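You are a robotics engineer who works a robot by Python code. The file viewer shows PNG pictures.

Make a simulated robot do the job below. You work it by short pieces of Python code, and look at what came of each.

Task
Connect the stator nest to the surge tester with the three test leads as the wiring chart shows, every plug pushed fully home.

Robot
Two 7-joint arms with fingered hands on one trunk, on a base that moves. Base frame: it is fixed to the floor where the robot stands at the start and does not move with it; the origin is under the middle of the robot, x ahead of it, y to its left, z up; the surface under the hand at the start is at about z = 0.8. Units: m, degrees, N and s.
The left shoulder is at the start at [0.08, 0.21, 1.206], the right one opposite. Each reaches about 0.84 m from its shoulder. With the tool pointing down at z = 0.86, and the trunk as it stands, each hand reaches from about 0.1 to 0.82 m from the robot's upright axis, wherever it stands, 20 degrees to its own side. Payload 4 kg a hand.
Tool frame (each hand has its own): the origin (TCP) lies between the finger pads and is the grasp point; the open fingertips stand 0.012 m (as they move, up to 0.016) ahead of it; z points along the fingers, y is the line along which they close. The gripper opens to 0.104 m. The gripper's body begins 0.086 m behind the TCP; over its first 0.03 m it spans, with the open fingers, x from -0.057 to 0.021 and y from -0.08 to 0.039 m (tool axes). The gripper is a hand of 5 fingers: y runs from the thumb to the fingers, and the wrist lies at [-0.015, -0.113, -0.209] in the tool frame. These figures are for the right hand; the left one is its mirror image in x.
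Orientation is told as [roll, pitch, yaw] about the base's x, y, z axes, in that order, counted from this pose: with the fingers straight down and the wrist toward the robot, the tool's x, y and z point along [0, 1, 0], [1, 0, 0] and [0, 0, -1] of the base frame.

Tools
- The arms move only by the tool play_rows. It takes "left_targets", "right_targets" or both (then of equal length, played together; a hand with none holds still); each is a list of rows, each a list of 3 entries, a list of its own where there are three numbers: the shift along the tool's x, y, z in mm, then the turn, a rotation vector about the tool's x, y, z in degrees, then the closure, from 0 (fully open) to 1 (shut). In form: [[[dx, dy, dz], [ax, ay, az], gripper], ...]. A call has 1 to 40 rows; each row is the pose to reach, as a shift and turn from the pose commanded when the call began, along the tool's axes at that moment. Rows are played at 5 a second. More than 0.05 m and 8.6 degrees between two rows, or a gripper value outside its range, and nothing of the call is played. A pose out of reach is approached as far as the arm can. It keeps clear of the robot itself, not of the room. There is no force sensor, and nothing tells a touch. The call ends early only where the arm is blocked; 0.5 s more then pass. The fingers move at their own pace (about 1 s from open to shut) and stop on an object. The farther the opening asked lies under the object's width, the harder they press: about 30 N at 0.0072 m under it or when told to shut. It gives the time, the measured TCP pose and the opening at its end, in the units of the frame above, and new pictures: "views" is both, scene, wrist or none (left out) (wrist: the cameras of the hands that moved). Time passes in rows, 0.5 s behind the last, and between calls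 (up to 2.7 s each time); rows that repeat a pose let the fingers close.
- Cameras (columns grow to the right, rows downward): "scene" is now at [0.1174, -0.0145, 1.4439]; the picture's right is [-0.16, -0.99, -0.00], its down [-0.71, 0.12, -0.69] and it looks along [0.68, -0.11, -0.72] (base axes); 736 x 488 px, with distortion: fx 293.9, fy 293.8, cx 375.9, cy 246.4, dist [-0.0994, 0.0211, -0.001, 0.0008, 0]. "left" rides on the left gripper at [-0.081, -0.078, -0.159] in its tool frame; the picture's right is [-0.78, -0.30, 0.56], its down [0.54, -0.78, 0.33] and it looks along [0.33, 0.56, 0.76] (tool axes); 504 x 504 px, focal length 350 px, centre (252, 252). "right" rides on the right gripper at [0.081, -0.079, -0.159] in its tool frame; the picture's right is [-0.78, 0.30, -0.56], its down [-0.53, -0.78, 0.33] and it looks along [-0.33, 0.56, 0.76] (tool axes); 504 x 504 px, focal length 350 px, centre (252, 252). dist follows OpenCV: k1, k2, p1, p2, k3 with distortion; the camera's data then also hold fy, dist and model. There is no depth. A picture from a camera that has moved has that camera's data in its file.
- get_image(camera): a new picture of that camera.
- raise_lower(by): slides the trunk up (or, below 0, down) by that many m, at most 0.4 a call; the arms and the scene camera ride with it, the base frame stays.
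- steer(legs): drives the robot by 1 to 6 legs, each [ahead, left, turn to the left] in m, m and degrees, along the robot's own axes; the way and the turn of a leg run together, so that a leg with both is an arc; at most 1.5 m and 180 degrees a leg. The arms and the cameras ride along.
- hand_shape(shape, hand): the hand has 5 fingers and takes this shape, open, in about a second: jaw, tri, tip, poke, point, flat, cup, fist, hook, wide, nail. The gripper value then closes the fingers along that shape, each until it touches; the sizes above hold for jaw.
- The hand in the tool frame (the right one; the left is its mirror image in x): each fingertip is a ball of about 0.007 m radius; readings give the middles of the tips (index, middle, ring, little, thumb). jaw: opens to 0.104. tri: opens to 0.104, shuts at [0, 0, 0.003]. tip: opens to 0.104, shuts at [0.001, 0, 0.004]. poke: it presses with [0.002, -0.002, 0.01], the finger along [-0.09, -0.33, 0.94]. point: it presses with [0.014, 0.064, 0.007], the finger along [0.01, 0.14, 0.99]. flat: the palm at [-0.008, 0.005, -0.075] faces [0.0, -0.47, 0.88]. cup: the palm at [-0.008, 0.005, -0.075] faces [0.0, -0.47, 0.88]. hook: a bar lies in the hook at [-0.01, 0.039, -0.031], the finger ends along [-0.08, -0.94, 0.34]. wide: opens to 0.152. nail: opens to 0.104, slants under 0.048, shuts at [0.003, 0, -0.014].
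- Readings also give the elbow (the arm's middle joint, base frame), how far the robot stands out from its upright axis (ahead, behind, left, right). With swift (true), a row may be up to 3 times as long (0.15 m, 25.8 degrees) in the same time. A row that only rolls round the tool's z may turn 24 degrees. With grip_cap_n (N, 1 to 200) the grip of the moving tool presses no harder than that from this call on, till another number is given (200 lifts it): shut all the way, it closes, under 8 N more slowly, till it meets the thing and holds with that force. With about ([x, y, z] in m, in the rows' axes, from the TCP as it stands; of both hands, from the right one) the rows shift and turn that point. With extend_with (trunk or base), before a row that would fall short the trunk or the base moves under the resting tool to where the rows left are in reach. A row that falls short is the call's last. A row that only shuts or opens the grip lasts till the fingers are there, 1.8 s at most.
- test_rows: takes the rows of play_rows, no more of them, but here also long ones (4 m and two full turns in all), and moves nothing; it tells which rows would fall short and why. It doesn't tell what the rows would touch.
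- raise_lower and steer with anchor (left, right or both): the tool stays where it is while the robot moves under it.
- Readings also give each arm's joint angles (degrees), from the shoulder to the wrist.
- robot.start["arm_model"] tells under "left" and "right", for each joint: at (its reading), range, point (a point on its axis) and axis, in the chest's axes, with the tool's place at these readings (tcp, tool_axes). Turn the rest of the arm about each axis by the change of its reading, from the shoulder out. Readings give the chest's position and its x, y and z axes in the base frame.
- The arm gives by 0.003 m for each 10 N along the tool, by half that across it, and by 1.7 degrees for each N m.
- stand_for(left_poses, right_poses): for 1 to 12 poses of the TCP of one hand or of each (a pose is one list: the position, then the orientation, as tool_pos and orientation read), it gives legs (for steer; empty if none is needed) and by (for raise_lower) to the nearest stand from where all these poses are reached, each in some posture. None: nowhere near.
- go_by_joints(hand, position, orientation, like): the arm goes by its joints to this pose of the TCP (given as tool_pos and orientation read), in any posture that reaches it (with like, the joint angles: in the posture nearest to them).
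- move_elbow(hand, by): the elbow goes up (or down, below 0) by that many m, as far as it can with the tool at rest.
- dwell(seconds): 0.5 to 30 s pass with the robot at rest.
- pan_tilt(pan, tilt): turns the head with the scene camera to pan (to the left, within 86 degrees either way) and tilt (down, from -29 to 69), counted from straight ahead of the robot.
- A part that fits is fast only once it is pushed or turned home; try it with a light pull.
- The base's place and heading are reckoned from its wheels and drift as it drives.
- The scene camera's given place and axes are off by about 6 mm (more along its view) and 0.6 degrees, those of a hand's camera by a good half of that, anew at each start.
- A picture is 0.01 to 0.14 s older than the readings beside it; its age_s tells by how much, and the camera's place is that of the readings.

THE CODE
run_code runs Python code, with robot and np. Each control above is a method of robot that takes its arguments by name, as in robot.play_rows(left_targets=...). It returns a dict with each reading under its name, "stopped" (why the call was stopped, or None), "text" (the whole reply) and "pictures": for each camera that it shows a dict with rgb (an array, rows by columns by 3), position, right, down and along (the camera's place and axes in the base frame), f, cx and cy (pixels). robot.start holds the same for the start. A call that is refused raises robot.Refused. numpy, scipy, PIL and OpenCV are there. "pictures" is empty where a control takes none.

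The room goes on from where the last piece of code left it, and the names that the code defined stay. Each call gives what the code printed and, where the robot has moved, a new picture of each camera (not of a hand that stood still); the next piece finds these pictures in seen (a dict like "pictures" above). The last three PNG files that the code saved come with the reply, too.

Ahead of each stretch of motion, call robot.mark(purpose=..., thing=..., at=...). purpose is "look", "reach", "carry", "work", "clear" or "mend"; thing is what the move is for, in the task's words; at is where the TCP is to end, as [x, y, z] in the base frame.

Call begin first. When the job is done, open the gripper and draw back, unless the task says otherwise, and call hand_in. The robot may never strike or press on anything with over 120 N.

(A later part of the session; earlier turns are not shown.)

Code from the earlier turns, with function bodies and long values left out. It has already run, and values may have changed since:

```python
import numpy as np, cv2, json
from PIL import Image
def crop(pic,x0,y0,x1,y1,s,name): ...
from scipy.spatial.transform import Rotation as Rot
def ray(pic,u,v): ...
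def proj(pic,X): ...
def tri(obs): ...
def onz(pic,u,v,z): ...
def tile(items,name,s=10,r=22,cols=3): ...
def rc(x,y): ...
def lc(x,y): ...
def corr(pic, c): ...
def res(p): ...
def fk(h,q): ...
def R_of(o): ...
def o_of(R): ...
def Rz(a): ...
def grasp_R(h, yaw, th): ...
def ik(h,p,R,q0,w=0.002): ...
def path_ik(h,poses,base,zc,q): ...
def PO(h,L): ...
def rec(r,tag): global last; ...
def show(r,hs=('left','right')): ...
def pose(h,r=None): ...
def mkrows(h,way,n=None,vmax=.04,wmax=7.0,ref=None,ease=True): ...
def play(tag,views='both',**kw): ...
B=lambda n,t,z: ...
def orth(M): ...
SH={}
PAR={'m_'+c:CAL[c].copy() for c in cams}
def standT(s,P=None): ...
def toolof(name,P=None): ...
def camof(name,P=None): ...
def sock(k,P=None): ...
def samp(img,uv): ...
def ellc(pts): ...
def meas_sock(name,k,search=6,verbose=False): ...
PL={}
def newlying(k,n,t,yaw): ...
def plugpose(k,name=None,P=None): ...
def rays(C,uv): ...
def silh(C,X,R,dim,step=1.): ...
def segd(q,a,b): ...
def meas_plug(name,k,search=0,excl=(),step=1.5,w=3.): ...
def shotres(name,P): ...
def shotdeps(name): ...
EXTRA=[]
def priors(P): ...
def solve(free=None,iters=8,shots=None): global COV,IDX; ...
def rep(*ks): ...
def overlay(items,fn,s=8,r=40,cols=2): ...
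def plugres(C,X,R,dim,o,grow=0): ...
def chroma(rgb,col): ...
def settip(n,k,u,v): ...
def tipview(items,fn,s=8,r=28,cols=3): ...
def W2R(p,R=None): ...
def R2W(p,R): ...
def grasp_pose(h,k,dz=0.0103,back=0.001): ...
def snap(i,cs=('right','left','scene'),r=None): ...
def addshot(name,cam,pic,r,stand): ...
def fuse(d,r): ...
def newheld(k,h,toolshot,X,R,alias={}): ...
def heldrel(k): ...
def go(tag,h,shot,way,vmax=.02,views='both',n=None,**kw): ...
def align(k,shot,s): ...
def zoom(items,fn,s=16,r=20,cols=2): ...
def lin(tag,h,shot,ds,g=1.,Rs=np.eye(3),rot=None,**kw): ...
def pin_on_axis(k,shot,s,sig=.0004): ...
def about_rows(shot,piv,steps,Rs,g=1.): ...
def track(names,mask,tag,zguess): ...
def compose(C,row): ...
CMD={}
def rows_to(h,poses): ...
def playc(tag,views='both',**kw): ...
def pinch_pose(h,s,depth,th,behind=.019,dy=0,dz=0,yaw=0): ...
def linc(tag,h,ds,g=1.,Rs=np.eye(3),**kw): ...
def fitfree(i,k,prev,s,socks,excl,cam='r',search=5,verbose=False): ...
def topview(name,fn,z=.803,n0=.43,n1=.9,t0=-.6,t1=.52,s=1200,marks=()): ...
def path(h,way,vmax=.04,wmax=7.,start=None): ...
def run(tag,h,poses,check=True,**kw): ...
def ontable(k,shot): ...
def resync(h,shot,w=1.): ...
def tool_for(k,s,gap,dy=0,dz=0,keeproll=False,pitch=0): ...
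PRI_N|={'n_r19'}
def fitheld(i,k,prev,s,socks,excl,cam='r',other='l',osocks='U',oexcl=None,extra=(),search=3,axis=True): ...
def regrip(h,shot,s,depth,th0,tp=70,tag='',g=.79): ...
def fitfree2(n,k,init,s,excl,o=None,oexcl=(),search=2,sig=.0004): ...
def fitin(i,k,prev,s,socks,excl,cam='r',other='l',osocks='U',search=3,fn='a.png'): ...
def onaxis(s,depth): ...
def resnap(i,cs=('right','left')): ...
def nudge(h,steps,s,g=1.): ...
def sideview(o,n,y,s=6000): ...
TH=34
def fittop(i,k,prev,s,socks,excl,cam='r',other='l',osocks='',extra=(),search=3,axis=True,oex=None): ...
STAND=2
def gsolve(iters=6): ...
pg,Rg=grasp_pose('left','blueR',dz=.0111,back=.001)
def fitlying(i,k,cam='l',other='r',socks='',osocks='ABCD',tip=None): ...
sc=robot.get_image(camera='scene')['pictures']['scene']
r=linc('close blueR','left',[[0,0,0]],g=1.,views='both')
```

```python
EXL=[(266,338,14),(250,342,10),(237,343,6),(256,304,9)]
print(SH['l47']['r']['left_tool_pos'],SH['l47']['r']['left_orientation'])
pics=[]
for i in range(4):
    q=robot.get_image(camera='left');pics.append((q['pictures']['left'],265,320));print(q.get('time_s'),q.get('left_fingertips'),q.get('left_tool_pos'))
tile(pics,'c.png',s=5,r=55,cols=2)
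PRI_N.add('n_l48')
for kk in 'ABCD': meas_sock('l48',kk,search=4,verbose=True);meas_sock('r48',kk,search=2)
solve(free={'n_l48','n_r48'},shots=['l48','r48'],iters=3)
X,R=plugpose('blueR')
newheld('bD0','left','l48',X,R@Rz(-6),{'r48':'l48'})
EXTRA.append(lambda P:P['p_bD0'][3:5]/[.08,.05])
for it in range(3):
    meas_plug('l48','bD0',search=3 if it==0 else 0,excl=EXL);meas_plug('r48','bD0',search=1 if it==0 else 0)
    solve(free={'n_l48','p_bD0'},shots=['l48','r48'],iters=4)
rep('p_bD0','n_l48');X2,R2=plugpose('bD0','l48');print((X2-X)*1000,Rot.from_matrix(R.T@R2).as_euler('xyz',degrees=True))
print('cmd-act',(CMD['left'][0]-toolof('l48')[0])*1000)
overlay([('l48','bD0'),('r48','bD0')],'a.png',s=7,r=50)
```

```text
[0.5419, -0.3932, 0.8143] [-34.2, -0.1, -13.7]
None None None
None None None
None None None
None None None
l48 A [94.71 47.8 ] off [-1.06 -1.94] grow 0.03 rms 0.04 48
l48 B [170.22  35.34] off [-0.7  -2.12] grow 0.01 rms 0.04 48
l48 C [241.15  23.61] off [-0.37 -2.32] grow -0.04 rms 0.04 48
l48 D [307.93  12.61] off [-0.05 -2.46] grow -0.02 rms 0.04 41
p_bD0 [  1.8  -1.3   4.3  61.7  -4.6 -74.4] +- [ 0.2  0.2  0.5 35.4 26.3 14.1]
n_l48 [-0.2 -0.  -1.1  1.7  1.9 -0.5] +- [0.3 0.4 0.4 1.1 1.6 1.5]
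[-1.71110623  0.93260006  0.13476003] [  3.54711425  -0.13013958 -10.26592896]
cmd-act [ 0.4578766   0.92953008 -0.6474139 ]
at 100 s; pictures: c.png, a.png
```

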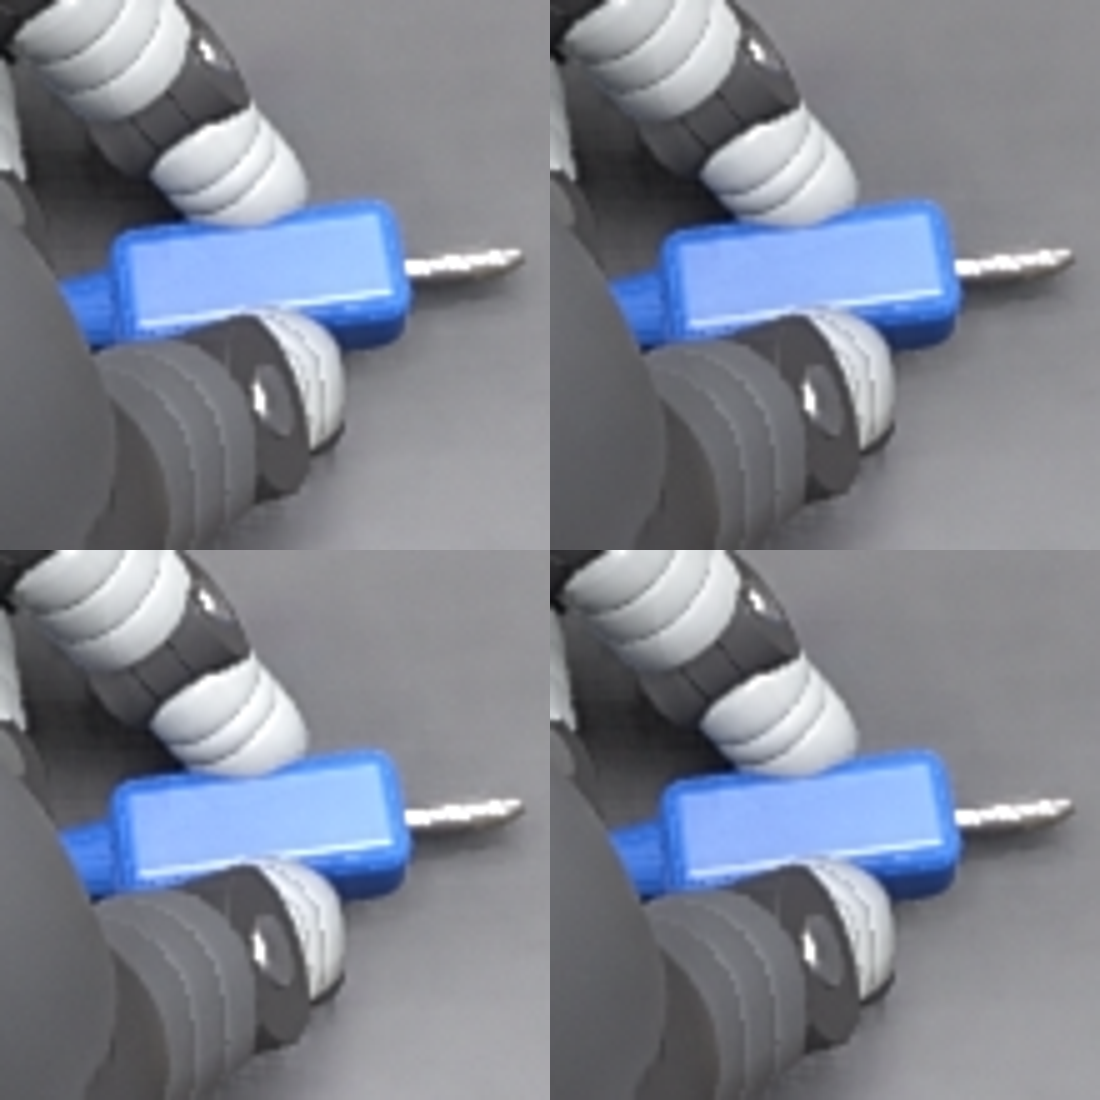

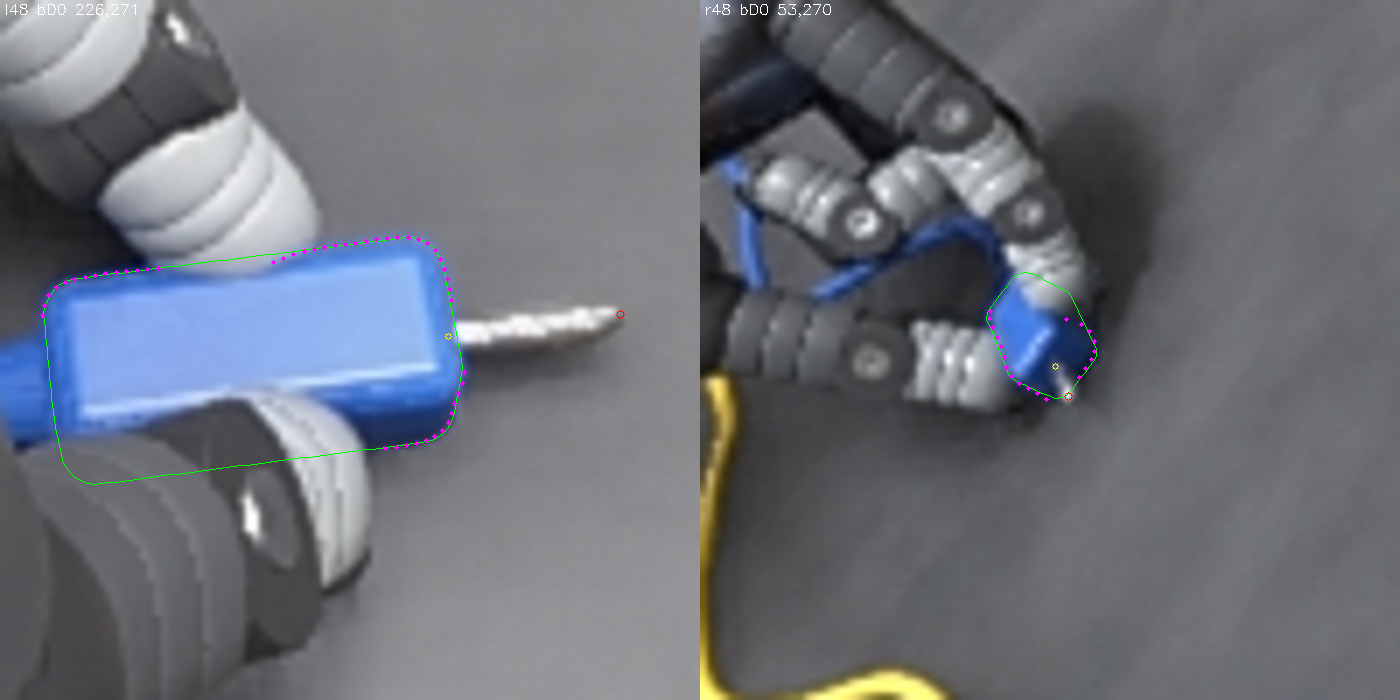

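```python
X,R=plugpose('blueR')
newheld('bD1','left','l48',X+np.array([-.001,0.0005,0]),R@Rz(-3))
pT,RT=tool_for('bD1','D',.011,keeproll=False)
print(pT,np.degrees(Rot.from_matrix(RT@grasp_R('left',0,TH).T).as_rotvec()))
p0,R0=CMD['left']
way=[(p0+[0.002,0,.022],R0,1.,.02),
     (np.array([.70,-.245,.876]),grasp_R('left',-75,TH),1.),
     (np.array([.762,-.285,.880]),grasp_R('left',-42,TH),1.),
     (np.array([.790,-.345,.871]),grasp_R('left',-10,TH),1.,.025),
     (pT,RT,1.,.018)]
ps=path('left',way,vmax=.033,wmax=7.5)
print(len(ps));print(np.array([p for p,_,_ in ps]).round(3))
print(robot.test_rows(left_targets=rows_to('left',ps))['text'])
```

```text
[ 0.80845375 -0.36552132  0.86427705] [ 0.08523717 -0.11216399  2.60550031]
15
[[ 0.615 -0.244  0.831]
 [ 0.63  -0.244  0.849]
 [ 0.665 -0.244  0.866]
 [ 0.697 -0.245  0.876]
 [ 0.715 -0.248  0.877]
 [ 0.73  -0.255  0.879]
 [ 0.744 -0.265  0.879]
 [ 0.755 -0.277  0.88 ]
 [ 0.764 -0.288  0.88 ]
 [ 0.771 -0.3    0.879]
 [ 0.776 -0.314  0.877]
 [ 0.782 -0.328  0.874]
 [ 0.788 -0.342  0.872]
 [ 0.797 -0.354  0.868]
 [ 0.808 -0.366  0.864]]
every row is in reach
left fingertips at the last pose, as now bent (base frame): [[0.708, -0.548, 0.863], [0.663, -0.552, 0.906], [0.646, -0.552, 0.905], [0.634, -0.549, 0.902], [0.699, -0.568, 0.862]]
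at 100 s; pictures: scene
```

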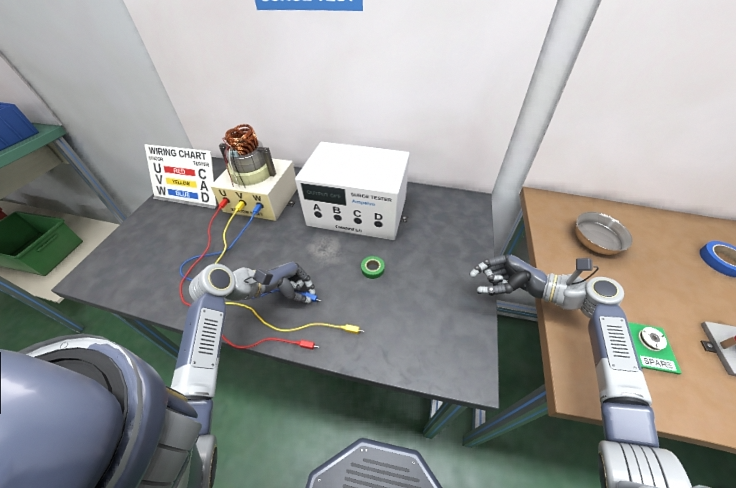

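```python
robot.mark(purpose='carry',thing="blue lead's plug to tester socket D",at=W2R(pT).tolist())
r=run('carry blueR','left',ps,check=False,grip_cap_n=20)
snap(49,('left','right'))
tile([(camof('l49'),285,315),(camof('r49'),200,180)],'a.png',s=7,r=50,cols=2)
Image.fromarray(camof('r49')['rgb'].astype(np.uint8)).resize((1008,1008),Image.BICUBIC).save('b.png')
```

```text
t 103.3 stopped None base [0.0377, -0.5488, -12.8]
left [ 0.7029 -0.556   0.8653] bench [ 0.8172 -0.368   0.8653] [-34.2, -0.2, 79.3] gap 0.0065 q [-2.6, 48.9, -45.6, 54.8, -16.3, -94.8, 138.7] elb [0.3754, -0.4009, 0.9988]
   tips [[-0.0011, 0.0091, 0.0039], [0.0089, -0.003, -0.0583], [0.0244, -0.0037, -0.0664], [0.0371, -0.0062, -0.0706], [-0.0002, -0.0128, 0.001]]
   cam in tool [-0.1538 -0.0782 -0.0843] [0.7047 0.5541 0.443 ] [-0.3298 -0.2968  0.8961]
at 103 s; pictures: scene, left, a.png, b.png
```

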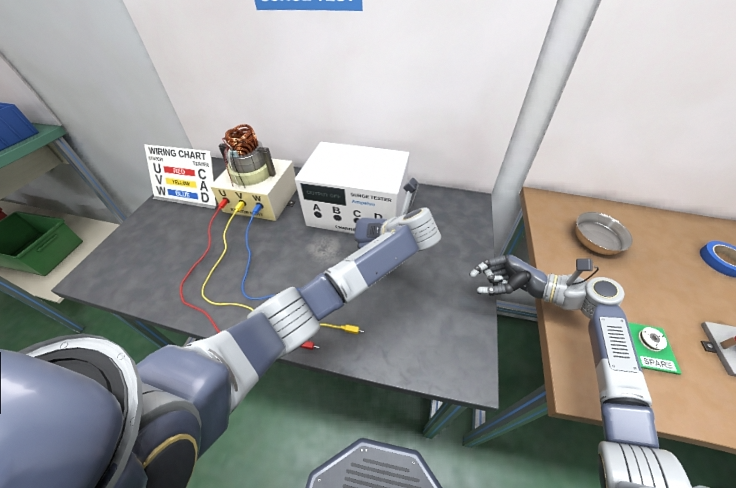

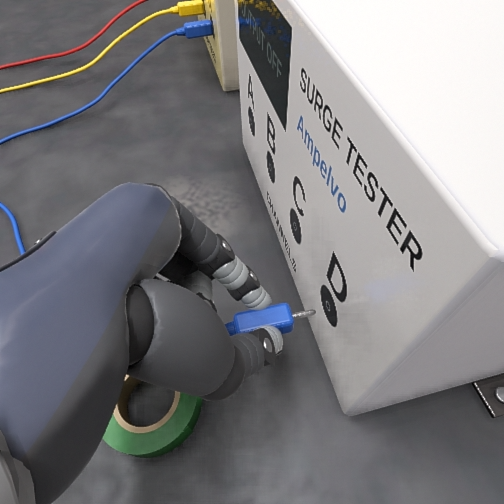

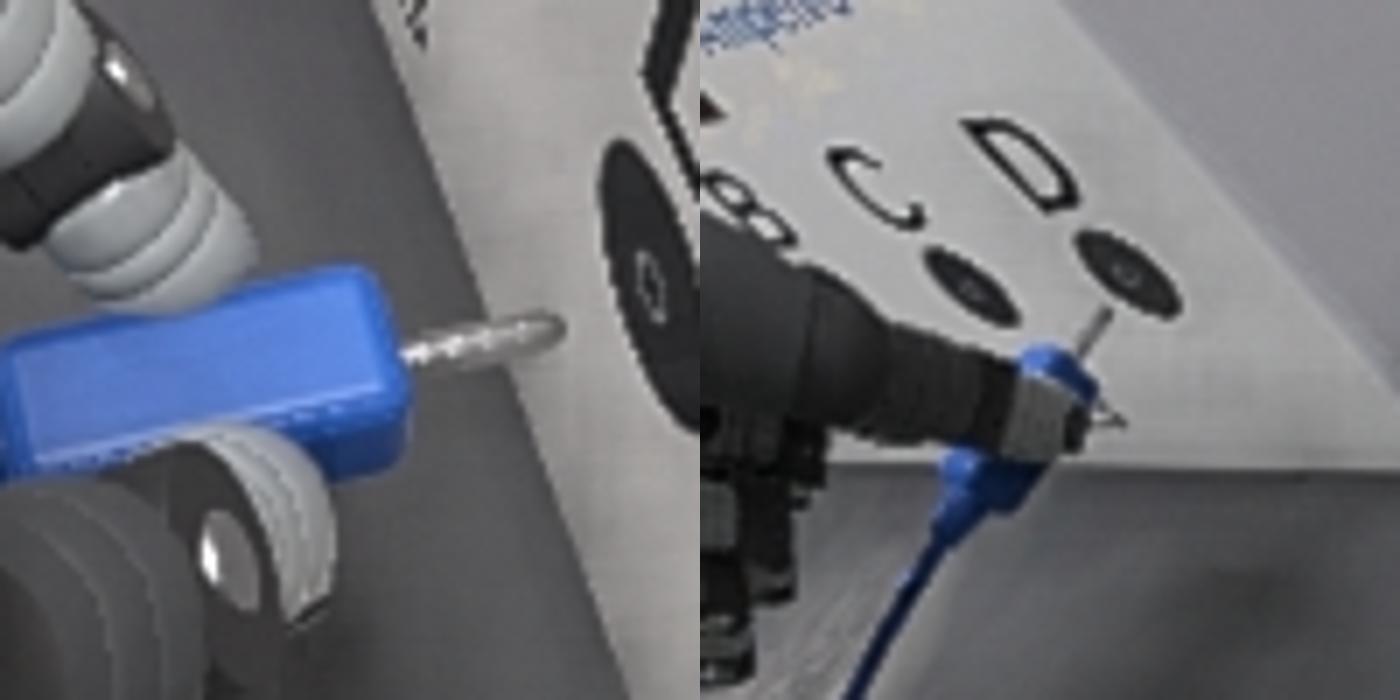

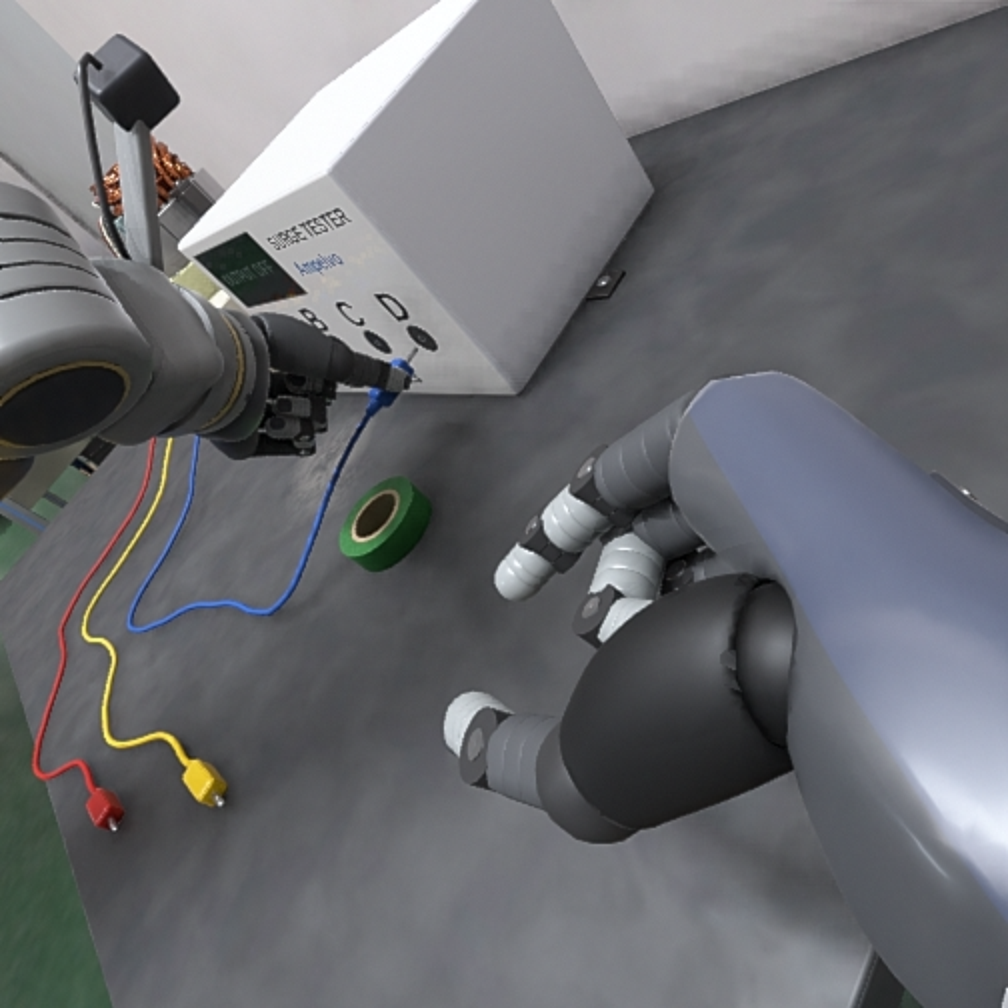

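```python
p,R=toolof('l49');print(p,CMD['left'][0],np.degrees(Rot.from_matrix(CMD['left'][1]@R.T).as_rotvec()))
```

```text
[ 0.83442456 -0.36366124  0.87087204] [ 0.8084546  -0.36552093  0.86427086] [-0.86128473 16.99093378 -0.169226  ]
at 103 s; pictures: none, as the robot has not moved
```

```python
c=r['pictures']['left'];print({k:v for k,v in c.items() if k!='rgb'})
c2=robot.get_image(camera='left');print(c2['text']);print({k:v for k,v in c2['pictures']['left'].items() if k!='rgb'})
print(r['text'])
print({k:v for k,v in seen['left'].items() if k!='rgb'})
```

```text
{'position': array([ 0.6675, -0.6295,  1.0391]), 'right': array([ 0.8829, -0.4686, -0.0276]), 'down': array([-0.3971, -0.7145, -0.5761]), 'along': array([ 0.2503,  0.5195, -0.8169]), 'f': 349.5, 'cx': 252.0, 'cy': 252.0, 'age_s': 0.024}
taken
{'position': array([ 0.6675, -0.6295,  1.0391]), 'right': array([ 0.8829, -0.4686, -0.0276]), 'down': array([-0.3971, -0.7145, -0.5761]), 'along': array([ 0.2503,  0.5195, -0.8169]), 'f': 349.5, 'cx': 252.0, 'cy': 252.0, 'age_s': 0.024}
time_s: 103.3
left_tool_pos: [0.7029, -0.556, 0.8653]
left_orientation: [-34.2, -0.2, 79.3]
left_finger_gap: 0.0065
left_shape: tip
left_fingertips: [[-0.0011, 0.0091, 0.0039], [0.0089, -0.003, -0.0583], [0.0244, -0.0037, -0.0664], [0.0371, -0.0062, -0.0706], [-0.0002, -0.0128, 0.001]]
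left_joint angles: [-2.6, 48.9, -45.6, 54.8, -16.3, -94.8, 138.7]
left_elbow: [0.3754, -0.4009, 0.9988]
right_tool_pos: [0.5144, -0.7839, 0.9042]
right_orientation: [72.2, 3.0, 6.4]
right_finger_gap: 0.0294
right_shape: tip
right_fingertips: [[0.0002, 0.022, 0.0044], [-0.008, -0.0046, -0.0459], [-0.0253, -0.0074, -0.0559], [-0.0374, -0.0083, -0.0619], [0.0001, -0.0224, 0.0035]]
right_joint angles: [46.8, 35.2, -48.7, 62.8, 99.8, -76.3, -6.8]
right_elbow: [0.1338, -0.9179, 0.9539]
left joints allow a turn about the tool's z of: [360.0, -60.0]
trunk travel left (down, up): [-0.581, 0.259]
robot x, y, heading: [0.0377, -0.5488, -12.8]
stands out: [0.667, 0.27, 0.289, 0.408]
chest position: [0.0382, -0.5465, 1.2057]
chest axes: [[0.9748, -0.2229, -0.0027], [0.2229, 0.9748, 0.0004], [0.0026, -0.001, 1.0]]
head pan, tilt: [11.9, 48.0]
{'position': array([ 0.6675, -0.6295,  1.0391]), 'right': array([ 0.8829, -0.4686, -0.0276]), 'down': array([-0.3971, -0.7145, -0.5761]), 'along': array([ 0.2503,  0.5195, -0.8169]), 'f': 349.5, 'cx': 252.0, 'cy': 252.0, 'age_s': 0.024}
at 103 s; pictures: none, as the robot has not moved
```

```python
R0=np.array([[0,1,0],[1,0,0],[0,0,-1.]]).T
for n in ('l49','r49'):
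    addshot(n,SH[n]['cam'],SH[n]['pic'],SH[n]['r'],STAND)
p,R=toolof('l49');print(p,CMD['left'][0],np.degrees(Rot.from_matrix(CMD['left'][1]@R.T).as_rotvec()))
p,R=toolof('r49');print(p,CMD['right'][0],np.degrees(Rot.from_matrix(CMD['right'][1]@R.T).as_rotvec()))
PRI_N.add('n_l49')
for kk in 'ABCD': meas_sock('l49',kk,search=5,verbose=True)
for kk in 'CD': meas_sock('r49',kk,search=2,verbose=True)
solve(free={'n_l49','n_r49'},shots=['l49','r49'],iters=3);rep('n_l49','n_r49')
newheld('bD2','left','l49',*plugpose('bD1','l49'),{'r49':'l49'})
EXTRA.append(lambda P:P['p_bD2'][3:5]/[.06,.2])
for it in range(3):
    meas_plug('l49','bD2',search=3 if it==0 else 0,excl=EXL)
    solve(free={'n_l49','p_bD2'},shots=['l49'],iters=4)
align('bD2','l49','D')
overlay([('l49','bD2'),('r49','bD2')],'a.png',s=7,r=50);zoom([('l49','bD2','D'),('r49','bD2','D')],'b.png',s=14,r=25)
```

```text
[ 0.80905208 -0.36488382  0.86376747] [ 0.8084546  -0.36552093  0.86427086] [-0.06157     0.00997628 -0.20696426]
[ 0.67871914 -0.63009671  0.90395366] [ 0.67939237 -0.6303203   0.90420896] [ 0.04160077  0.02066756 -0.04580489]
l49 A [251.66 121.58] off [-1.41  0.17] grow -0.13 rms 0.13 48
l49 B [270.77 167.32] off [-1.57  0.35] grow -0.19 rms 0.14 48
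l49 C [295.41 226.43] off [-1.87  0.5 ] grow -0.17 rms 0.11 48
l49 D [328.54 305.77] off [-2.28  0.58] grow -0.2 rms 0.12 48
r49 C [188.81 171.23] off [-0.4   0.76] grow -0.17 rms 0.06 48
r49 D [211.19 169.25] off [-0.43  0.82] grow -0.15 rms 0.07 48
n_l49 [ 1.3 -0.1  0.2 -0.8 -0.1  0.3] +- [0.2 0.2 0.4 1.5 2.  1. ]
n_r49 [ 0.6 -0.2  0.2  0.3 -0.5 -1.5] +- [0.5 0.7 0.5 1.6 1.9 1.5]
tip - socket (in, left, up) mm [-8.6  -1.35 -0.3 ] +- [0.31 0.8  1.71] roll,pitch,yaw [-1.1 -0.8 -2.1]
at 103 s; pictures: a.png, b.png
```

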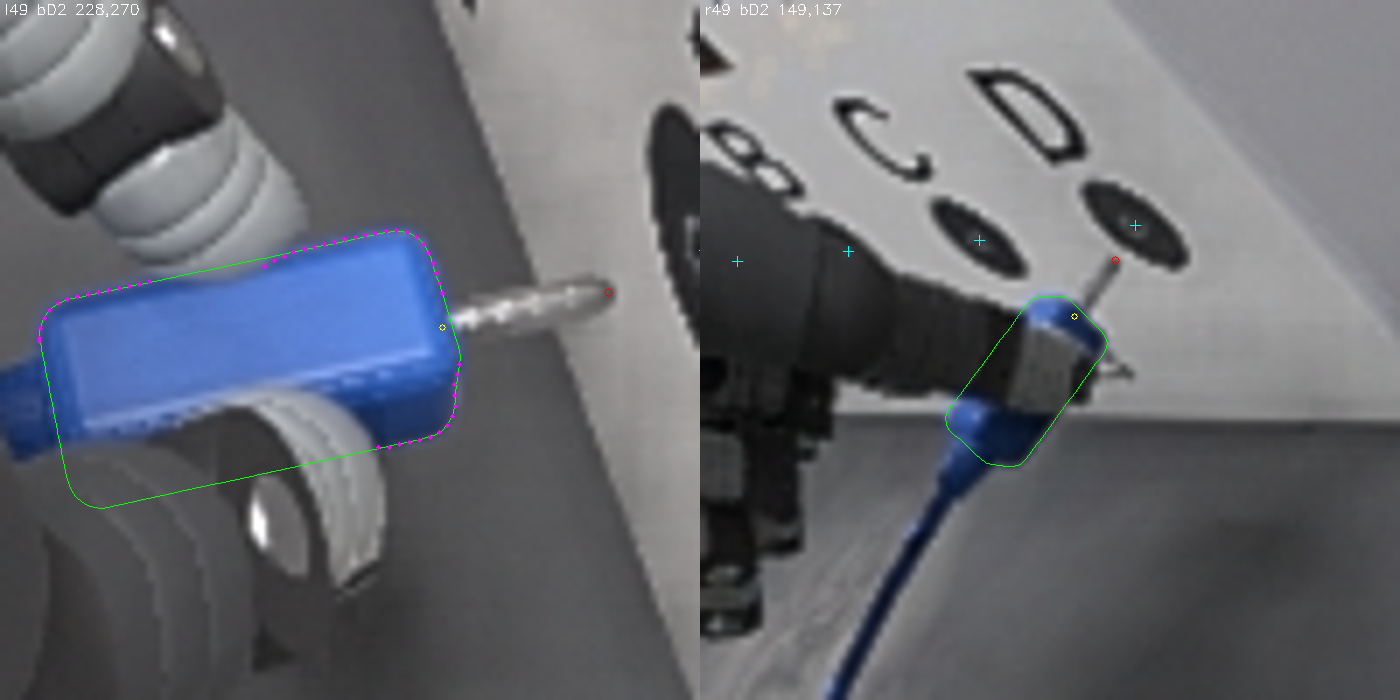

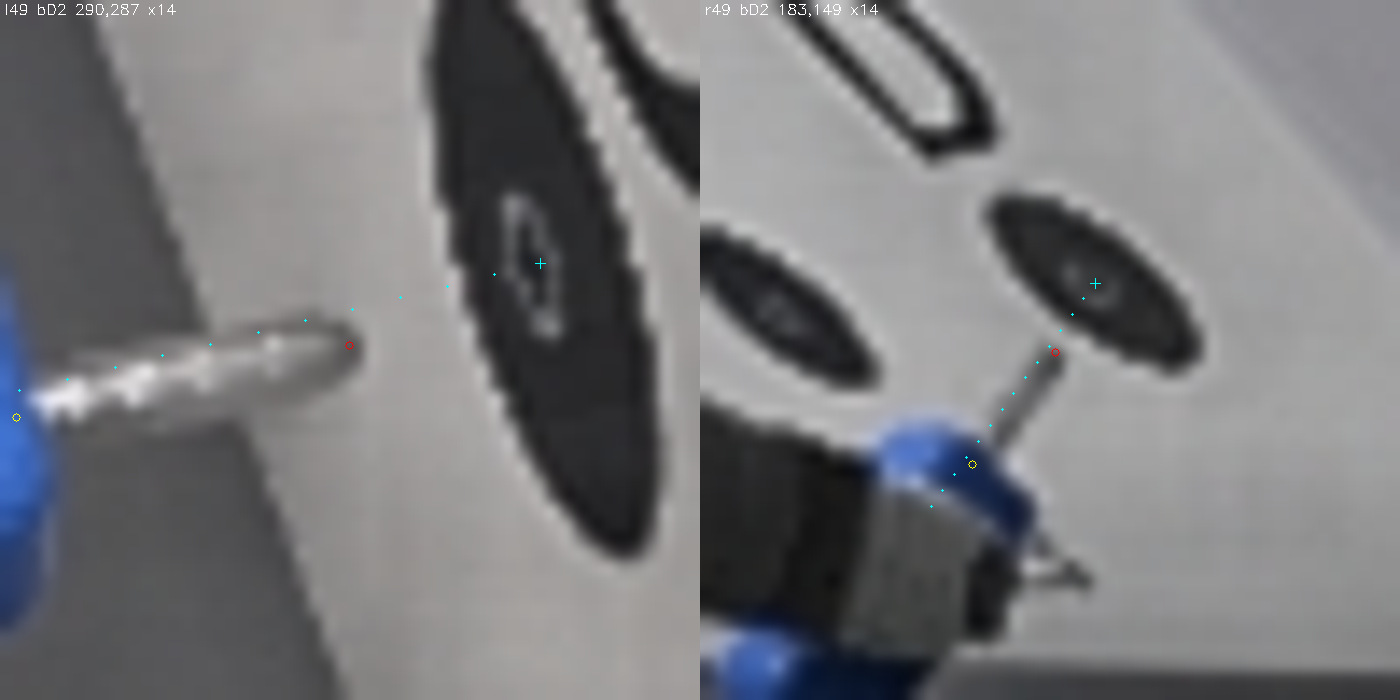

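```python
for it in range(2):
    print(meas_plug('l49','bD2',excl=EXL),meas_plug('r49','bD2',excl=[(200,190,9.5),(194,187,5),(206,194,5)]))
    solve(free={'n_l49','n_r49','p_bD2'},shots=['l49','r49'],iters=4)
align('bD2','l49','D')
Xs,Rs=sock('D');p,R=toolof('l49');tp=np.array(SH['l49']['r']['left_fingertips'])
print('plug centre',(Rs.T@(plugpose('bD2','l49')[0]-Xs)*1000).round(1),'index',(Rs.T@(p+R@tp[0]-Xs)*1000).round(1),'thumb',(Rs.T@(p+R@tp[4]-Xs)*1000).round(1))
overlay([('l49','bD2'),('r49','bD2')],'a.png',s=12,r=30);zoom([('l49','bD2','D'),('r49','bD2','D')],'b.png',s=20,r=17)
```

```text
(51, array([0., 0.])) (13, array([0., 0.]))
(51, array([0., 0.])) (13, array([0., 0.]))
tip - socket (in, left, up) mm [-8.55 -1.25 -0.46] +- [0.18 0.54 1.03] roll,pitch,yaw [-1.7 -0.7 -2. ]
plug centre [-38.1  -0.2  -0.8] index [-37.5  10.4   1.8] thumb [-38.7 -11.6   3.6]
at 103 s; pictures: a.png, b.png
```

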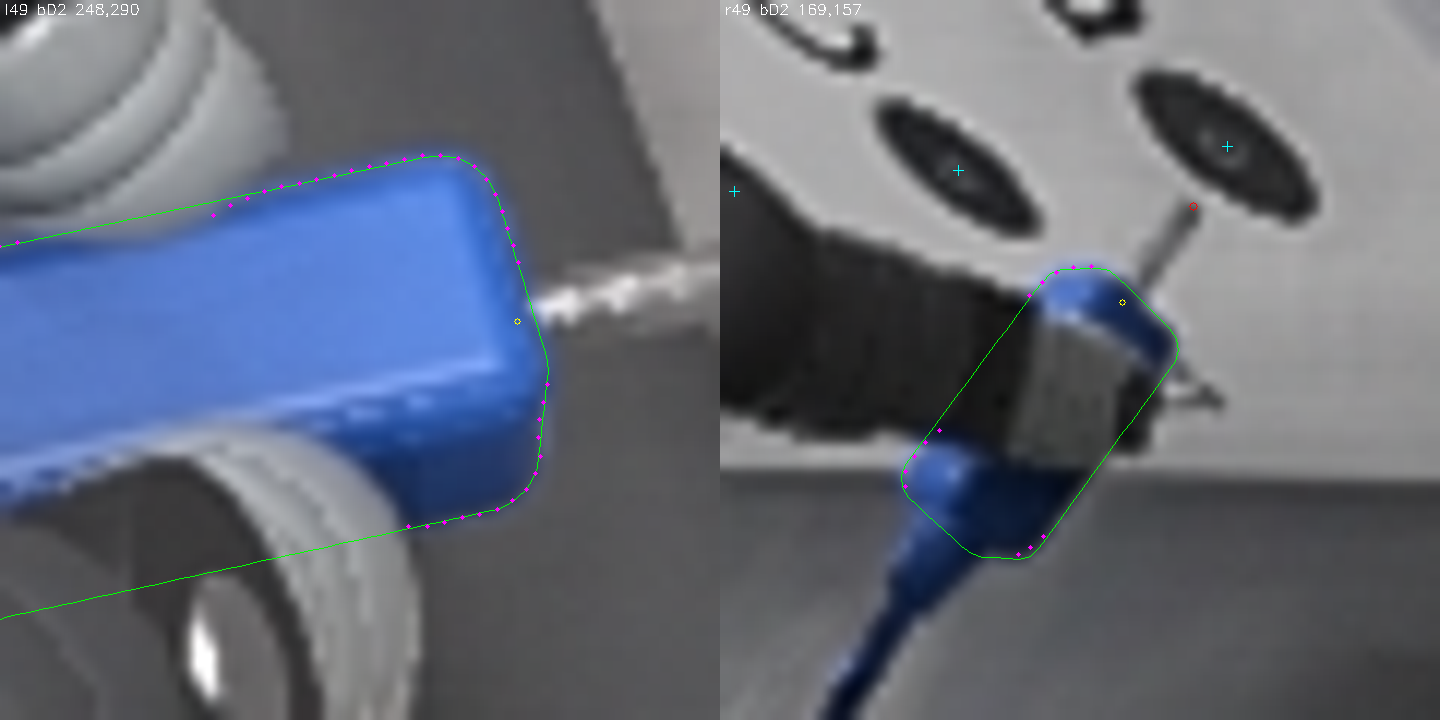

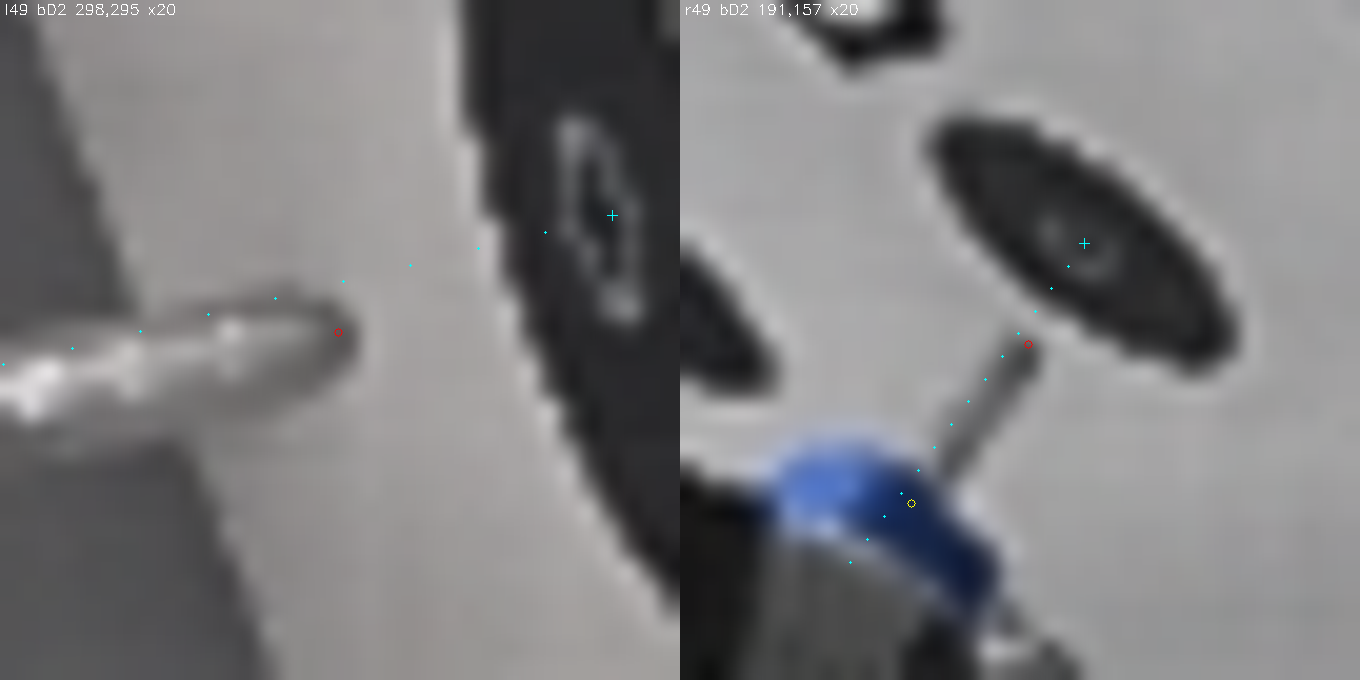

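```python
ps=nudge('left',[(4.5,.25,.4,2,0),(8.5,.25,.4,2,0),(11.5,.25,.4,2,0)],'D')
robot.mark(purpose='work',thing="blue lead's plug into tester socket D",at=W2R(ps[-1][0]).tolist())
r=run('enter D','left',ps)
snap(50,('left','right'))
def fitL(i,k,prev,s,socks='ABCD',osocks='CD',axis=False,oex=None,excl=None,search=3):
    n='l%d'%i;o='r%d'%i;PRI_N.add('n_'+n)
    for kk in socks: meas_sock(n,kk,search=4)
    for kk in osocks: meas_sock(o,kk,search=2)
    solve(free={'n_'+n,'n_'+o},shots=[n,o],iters=3)
    newheld(k,'left',n,*plugpose(prev,n),{o:n});EXTRA.append(lambda P:P['p_'+k][3:5]/[.05,.08])
    if axis: EXTRA.append(pin_on_axis(k,n,s,.0005))
    p,R=toolof(n);tp=np.array(SH[n]['r']['left_fingertips']);C=camof(o);th=p+R@tp[4]
    px=C['f']/((th-C['position'])@C['along']);oex=[(*proj(C,th+R@[0,0,-d]),.0085*px) for d in(0,.006,.012,.018)]
    C=camof(n);ix=proj(C,p+R@tp[0]);tb=proj(C,th);ex=excl or EXL
    for it in range(3):
        meas_plug(n,k,search=search if it==0 else 0,excl=ex)
        if it: meas_plug(o,k,excl=oex)
        solve(free={'n_'+n,'n_'+o,'p_'+k},shots=[n,o],iters=4)
    rep('p_'+k);align(k,n,s);Xs,Rs=sock(s);p,R=toolof(n)
    print('plug centre',(Rs.T@(plugpose(k,n)[0]-Xs)*1000).round(1),'index',(Rs.T@(p+R@tp[0]-Xs)*1000).round(1),'thumb',(Rs.T@(p+R@tp[4]-Xs)*1000).round(1))
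    print('cmd-act',(Rs.T@(CMD['left'][0]-p)*1000).round(1),'rot',np.degrees(Rot.from_matrix(CMD['left'][1]@R.T).as_rotvec()).round(2))
    overlay([(n,k),(o,k)],'a.png',s=7,r=50);zoom([(n,k,s),(o,k,s)],'b.png',s=14,r=25)
print('before cmd-act',(Rs.T@(np.array([0.8084546,-0.36552093,0.86427086])-toolof('l49')[0])*1000).round(1))
fitL(50,'bD3','bD2','D',socks='ABC',osocks='C')
```

```text
t 104.2 stopped None base [0.0377, -0.5487, -12.8]
left [ 0.7128 -0.5584  0.8649] bench [ 0.8274 -0.3679  0.8649] [-33.9, -0.2, 81.1] gap 0.0065 q [-4.9, 51.5, -44.3, 49.4, -15.5, -94.0, 140.2] elb [0.3773, -0.4142, 1.0085]
   tips [[-0.0011, 0.0091, 0.0039], [0.0089, -0.003, -0.0583], [0.0244, -0.0037, -0.0664], [0.0371, -0.0062, -0.0706], [-0.0002, -0.0128, 0.001]]
   cam in tool [-0.0802 -0.0787 -0.1579] [0.3335 0.5564 0.761 ] [-0.7756 -0.2969  0.557 ]
before cmd-act [-1.9 -0.6  0.3]
p_bD3 [  1.1  -1.6   5.  -13.9   0.8  29.5] +- [ 0.3  0.3  0.6 34.2 29.1 18. ]
tip - socket (in, left, up) mm [ 1.67 -0.   -0.08] +- [0.23 0.59 1.05] roll,pitch,yaw [-2.5 -0.4  1.4]
plug centre [-27.9  -0.7  -0.3] index [-27.5  10.    1.9] thumb [-28.  -12.    3.7]
cmd-act [-0.6  0.   0.6] rot [-0.07 -0.22  0.03]
at 104 s; pictures: scene, left, a.png, b.png
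```

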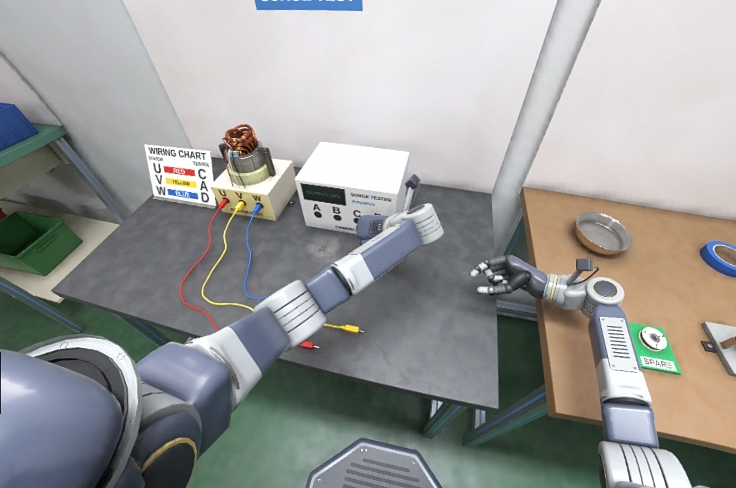

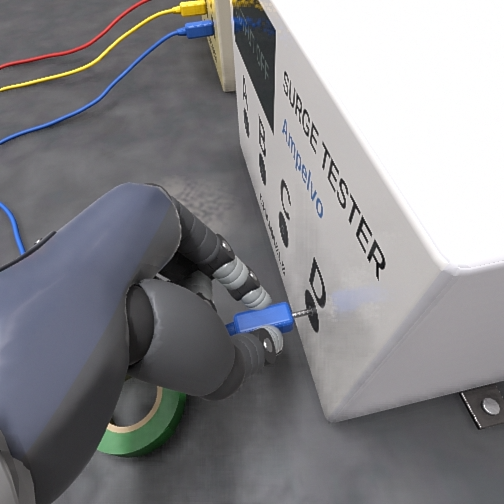

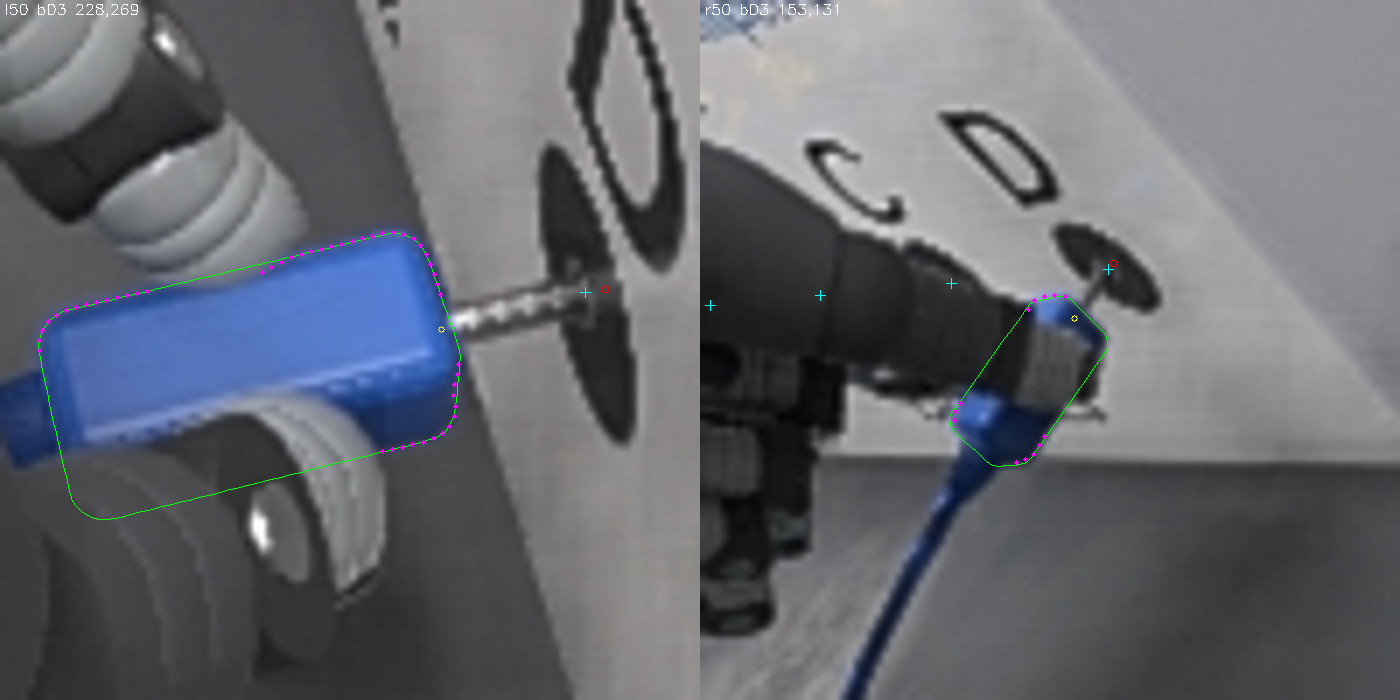

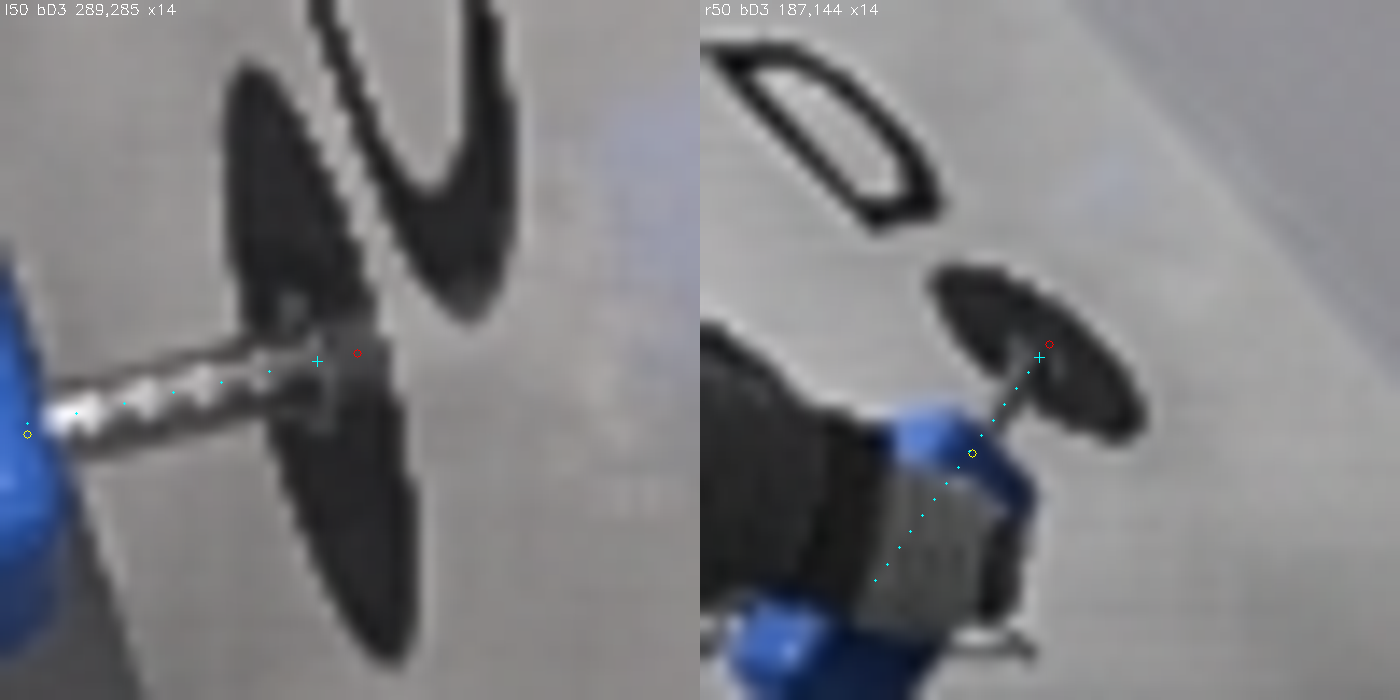

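```python
ps=nudge('left',[(3.5,.2,.2,0,0),(7,.3,.3,0,0)],'D')
r=run('push D 1','left',ps)
snap(51,('left','right'))
fitL(51,'bD4','bD3','D',socks='ABC',osocks='',axis=True)
```

```text
t 104.8 stopped None base [0.0377, -0.5487, -12.8]
left [ 0.719  -0.5602  0.8659] bench [ 0.8338 -0.3682  0.8659] [-33.9, -0.2, 81.1] gap 0.0064 q [-5.6, 52.7, -43.9, 47.0, -15.2, -93.0, 140.2] elb [0.3826, -0.4166, 1.0132]
   tips [[-0.0011, 0.0091, 0.0039], [0.0089, -0.003, -0.0583], [0.0244, -0.0037, -0.0664], [0.0371, -0.0062, -0.0706], [-0.0002, -0.0128, 0.001]]
   cam in tool [-0.0811 -0.0787 -0.1583] [0.3348 0.5564 0.7605] [-0.7743 -0.2975  0.5586]
p_bD4 [ 2.1 -1.1  5.3  5.6 10.8 -4.2] +- [ 0.3  0.4  0.8 33.3 28.9 18.4]
tip - socket (in, left, up) mm [ 6.83 -0.   -0.22] +- [0.24 0.35 0.52] roll,pitch,yaw [-2.2  0.3  1.2]
plug centre [-22.7  -0.6  -0.1] index [-21.7   9.7   2.8] thumb [-22.2 -12.4   4.7]
cmd-act [ 0.5  0.7 -0.1] rot [-0.02 -0.28  0.01]
at 105 s; pictures: scene, left, a.png, b.png
```

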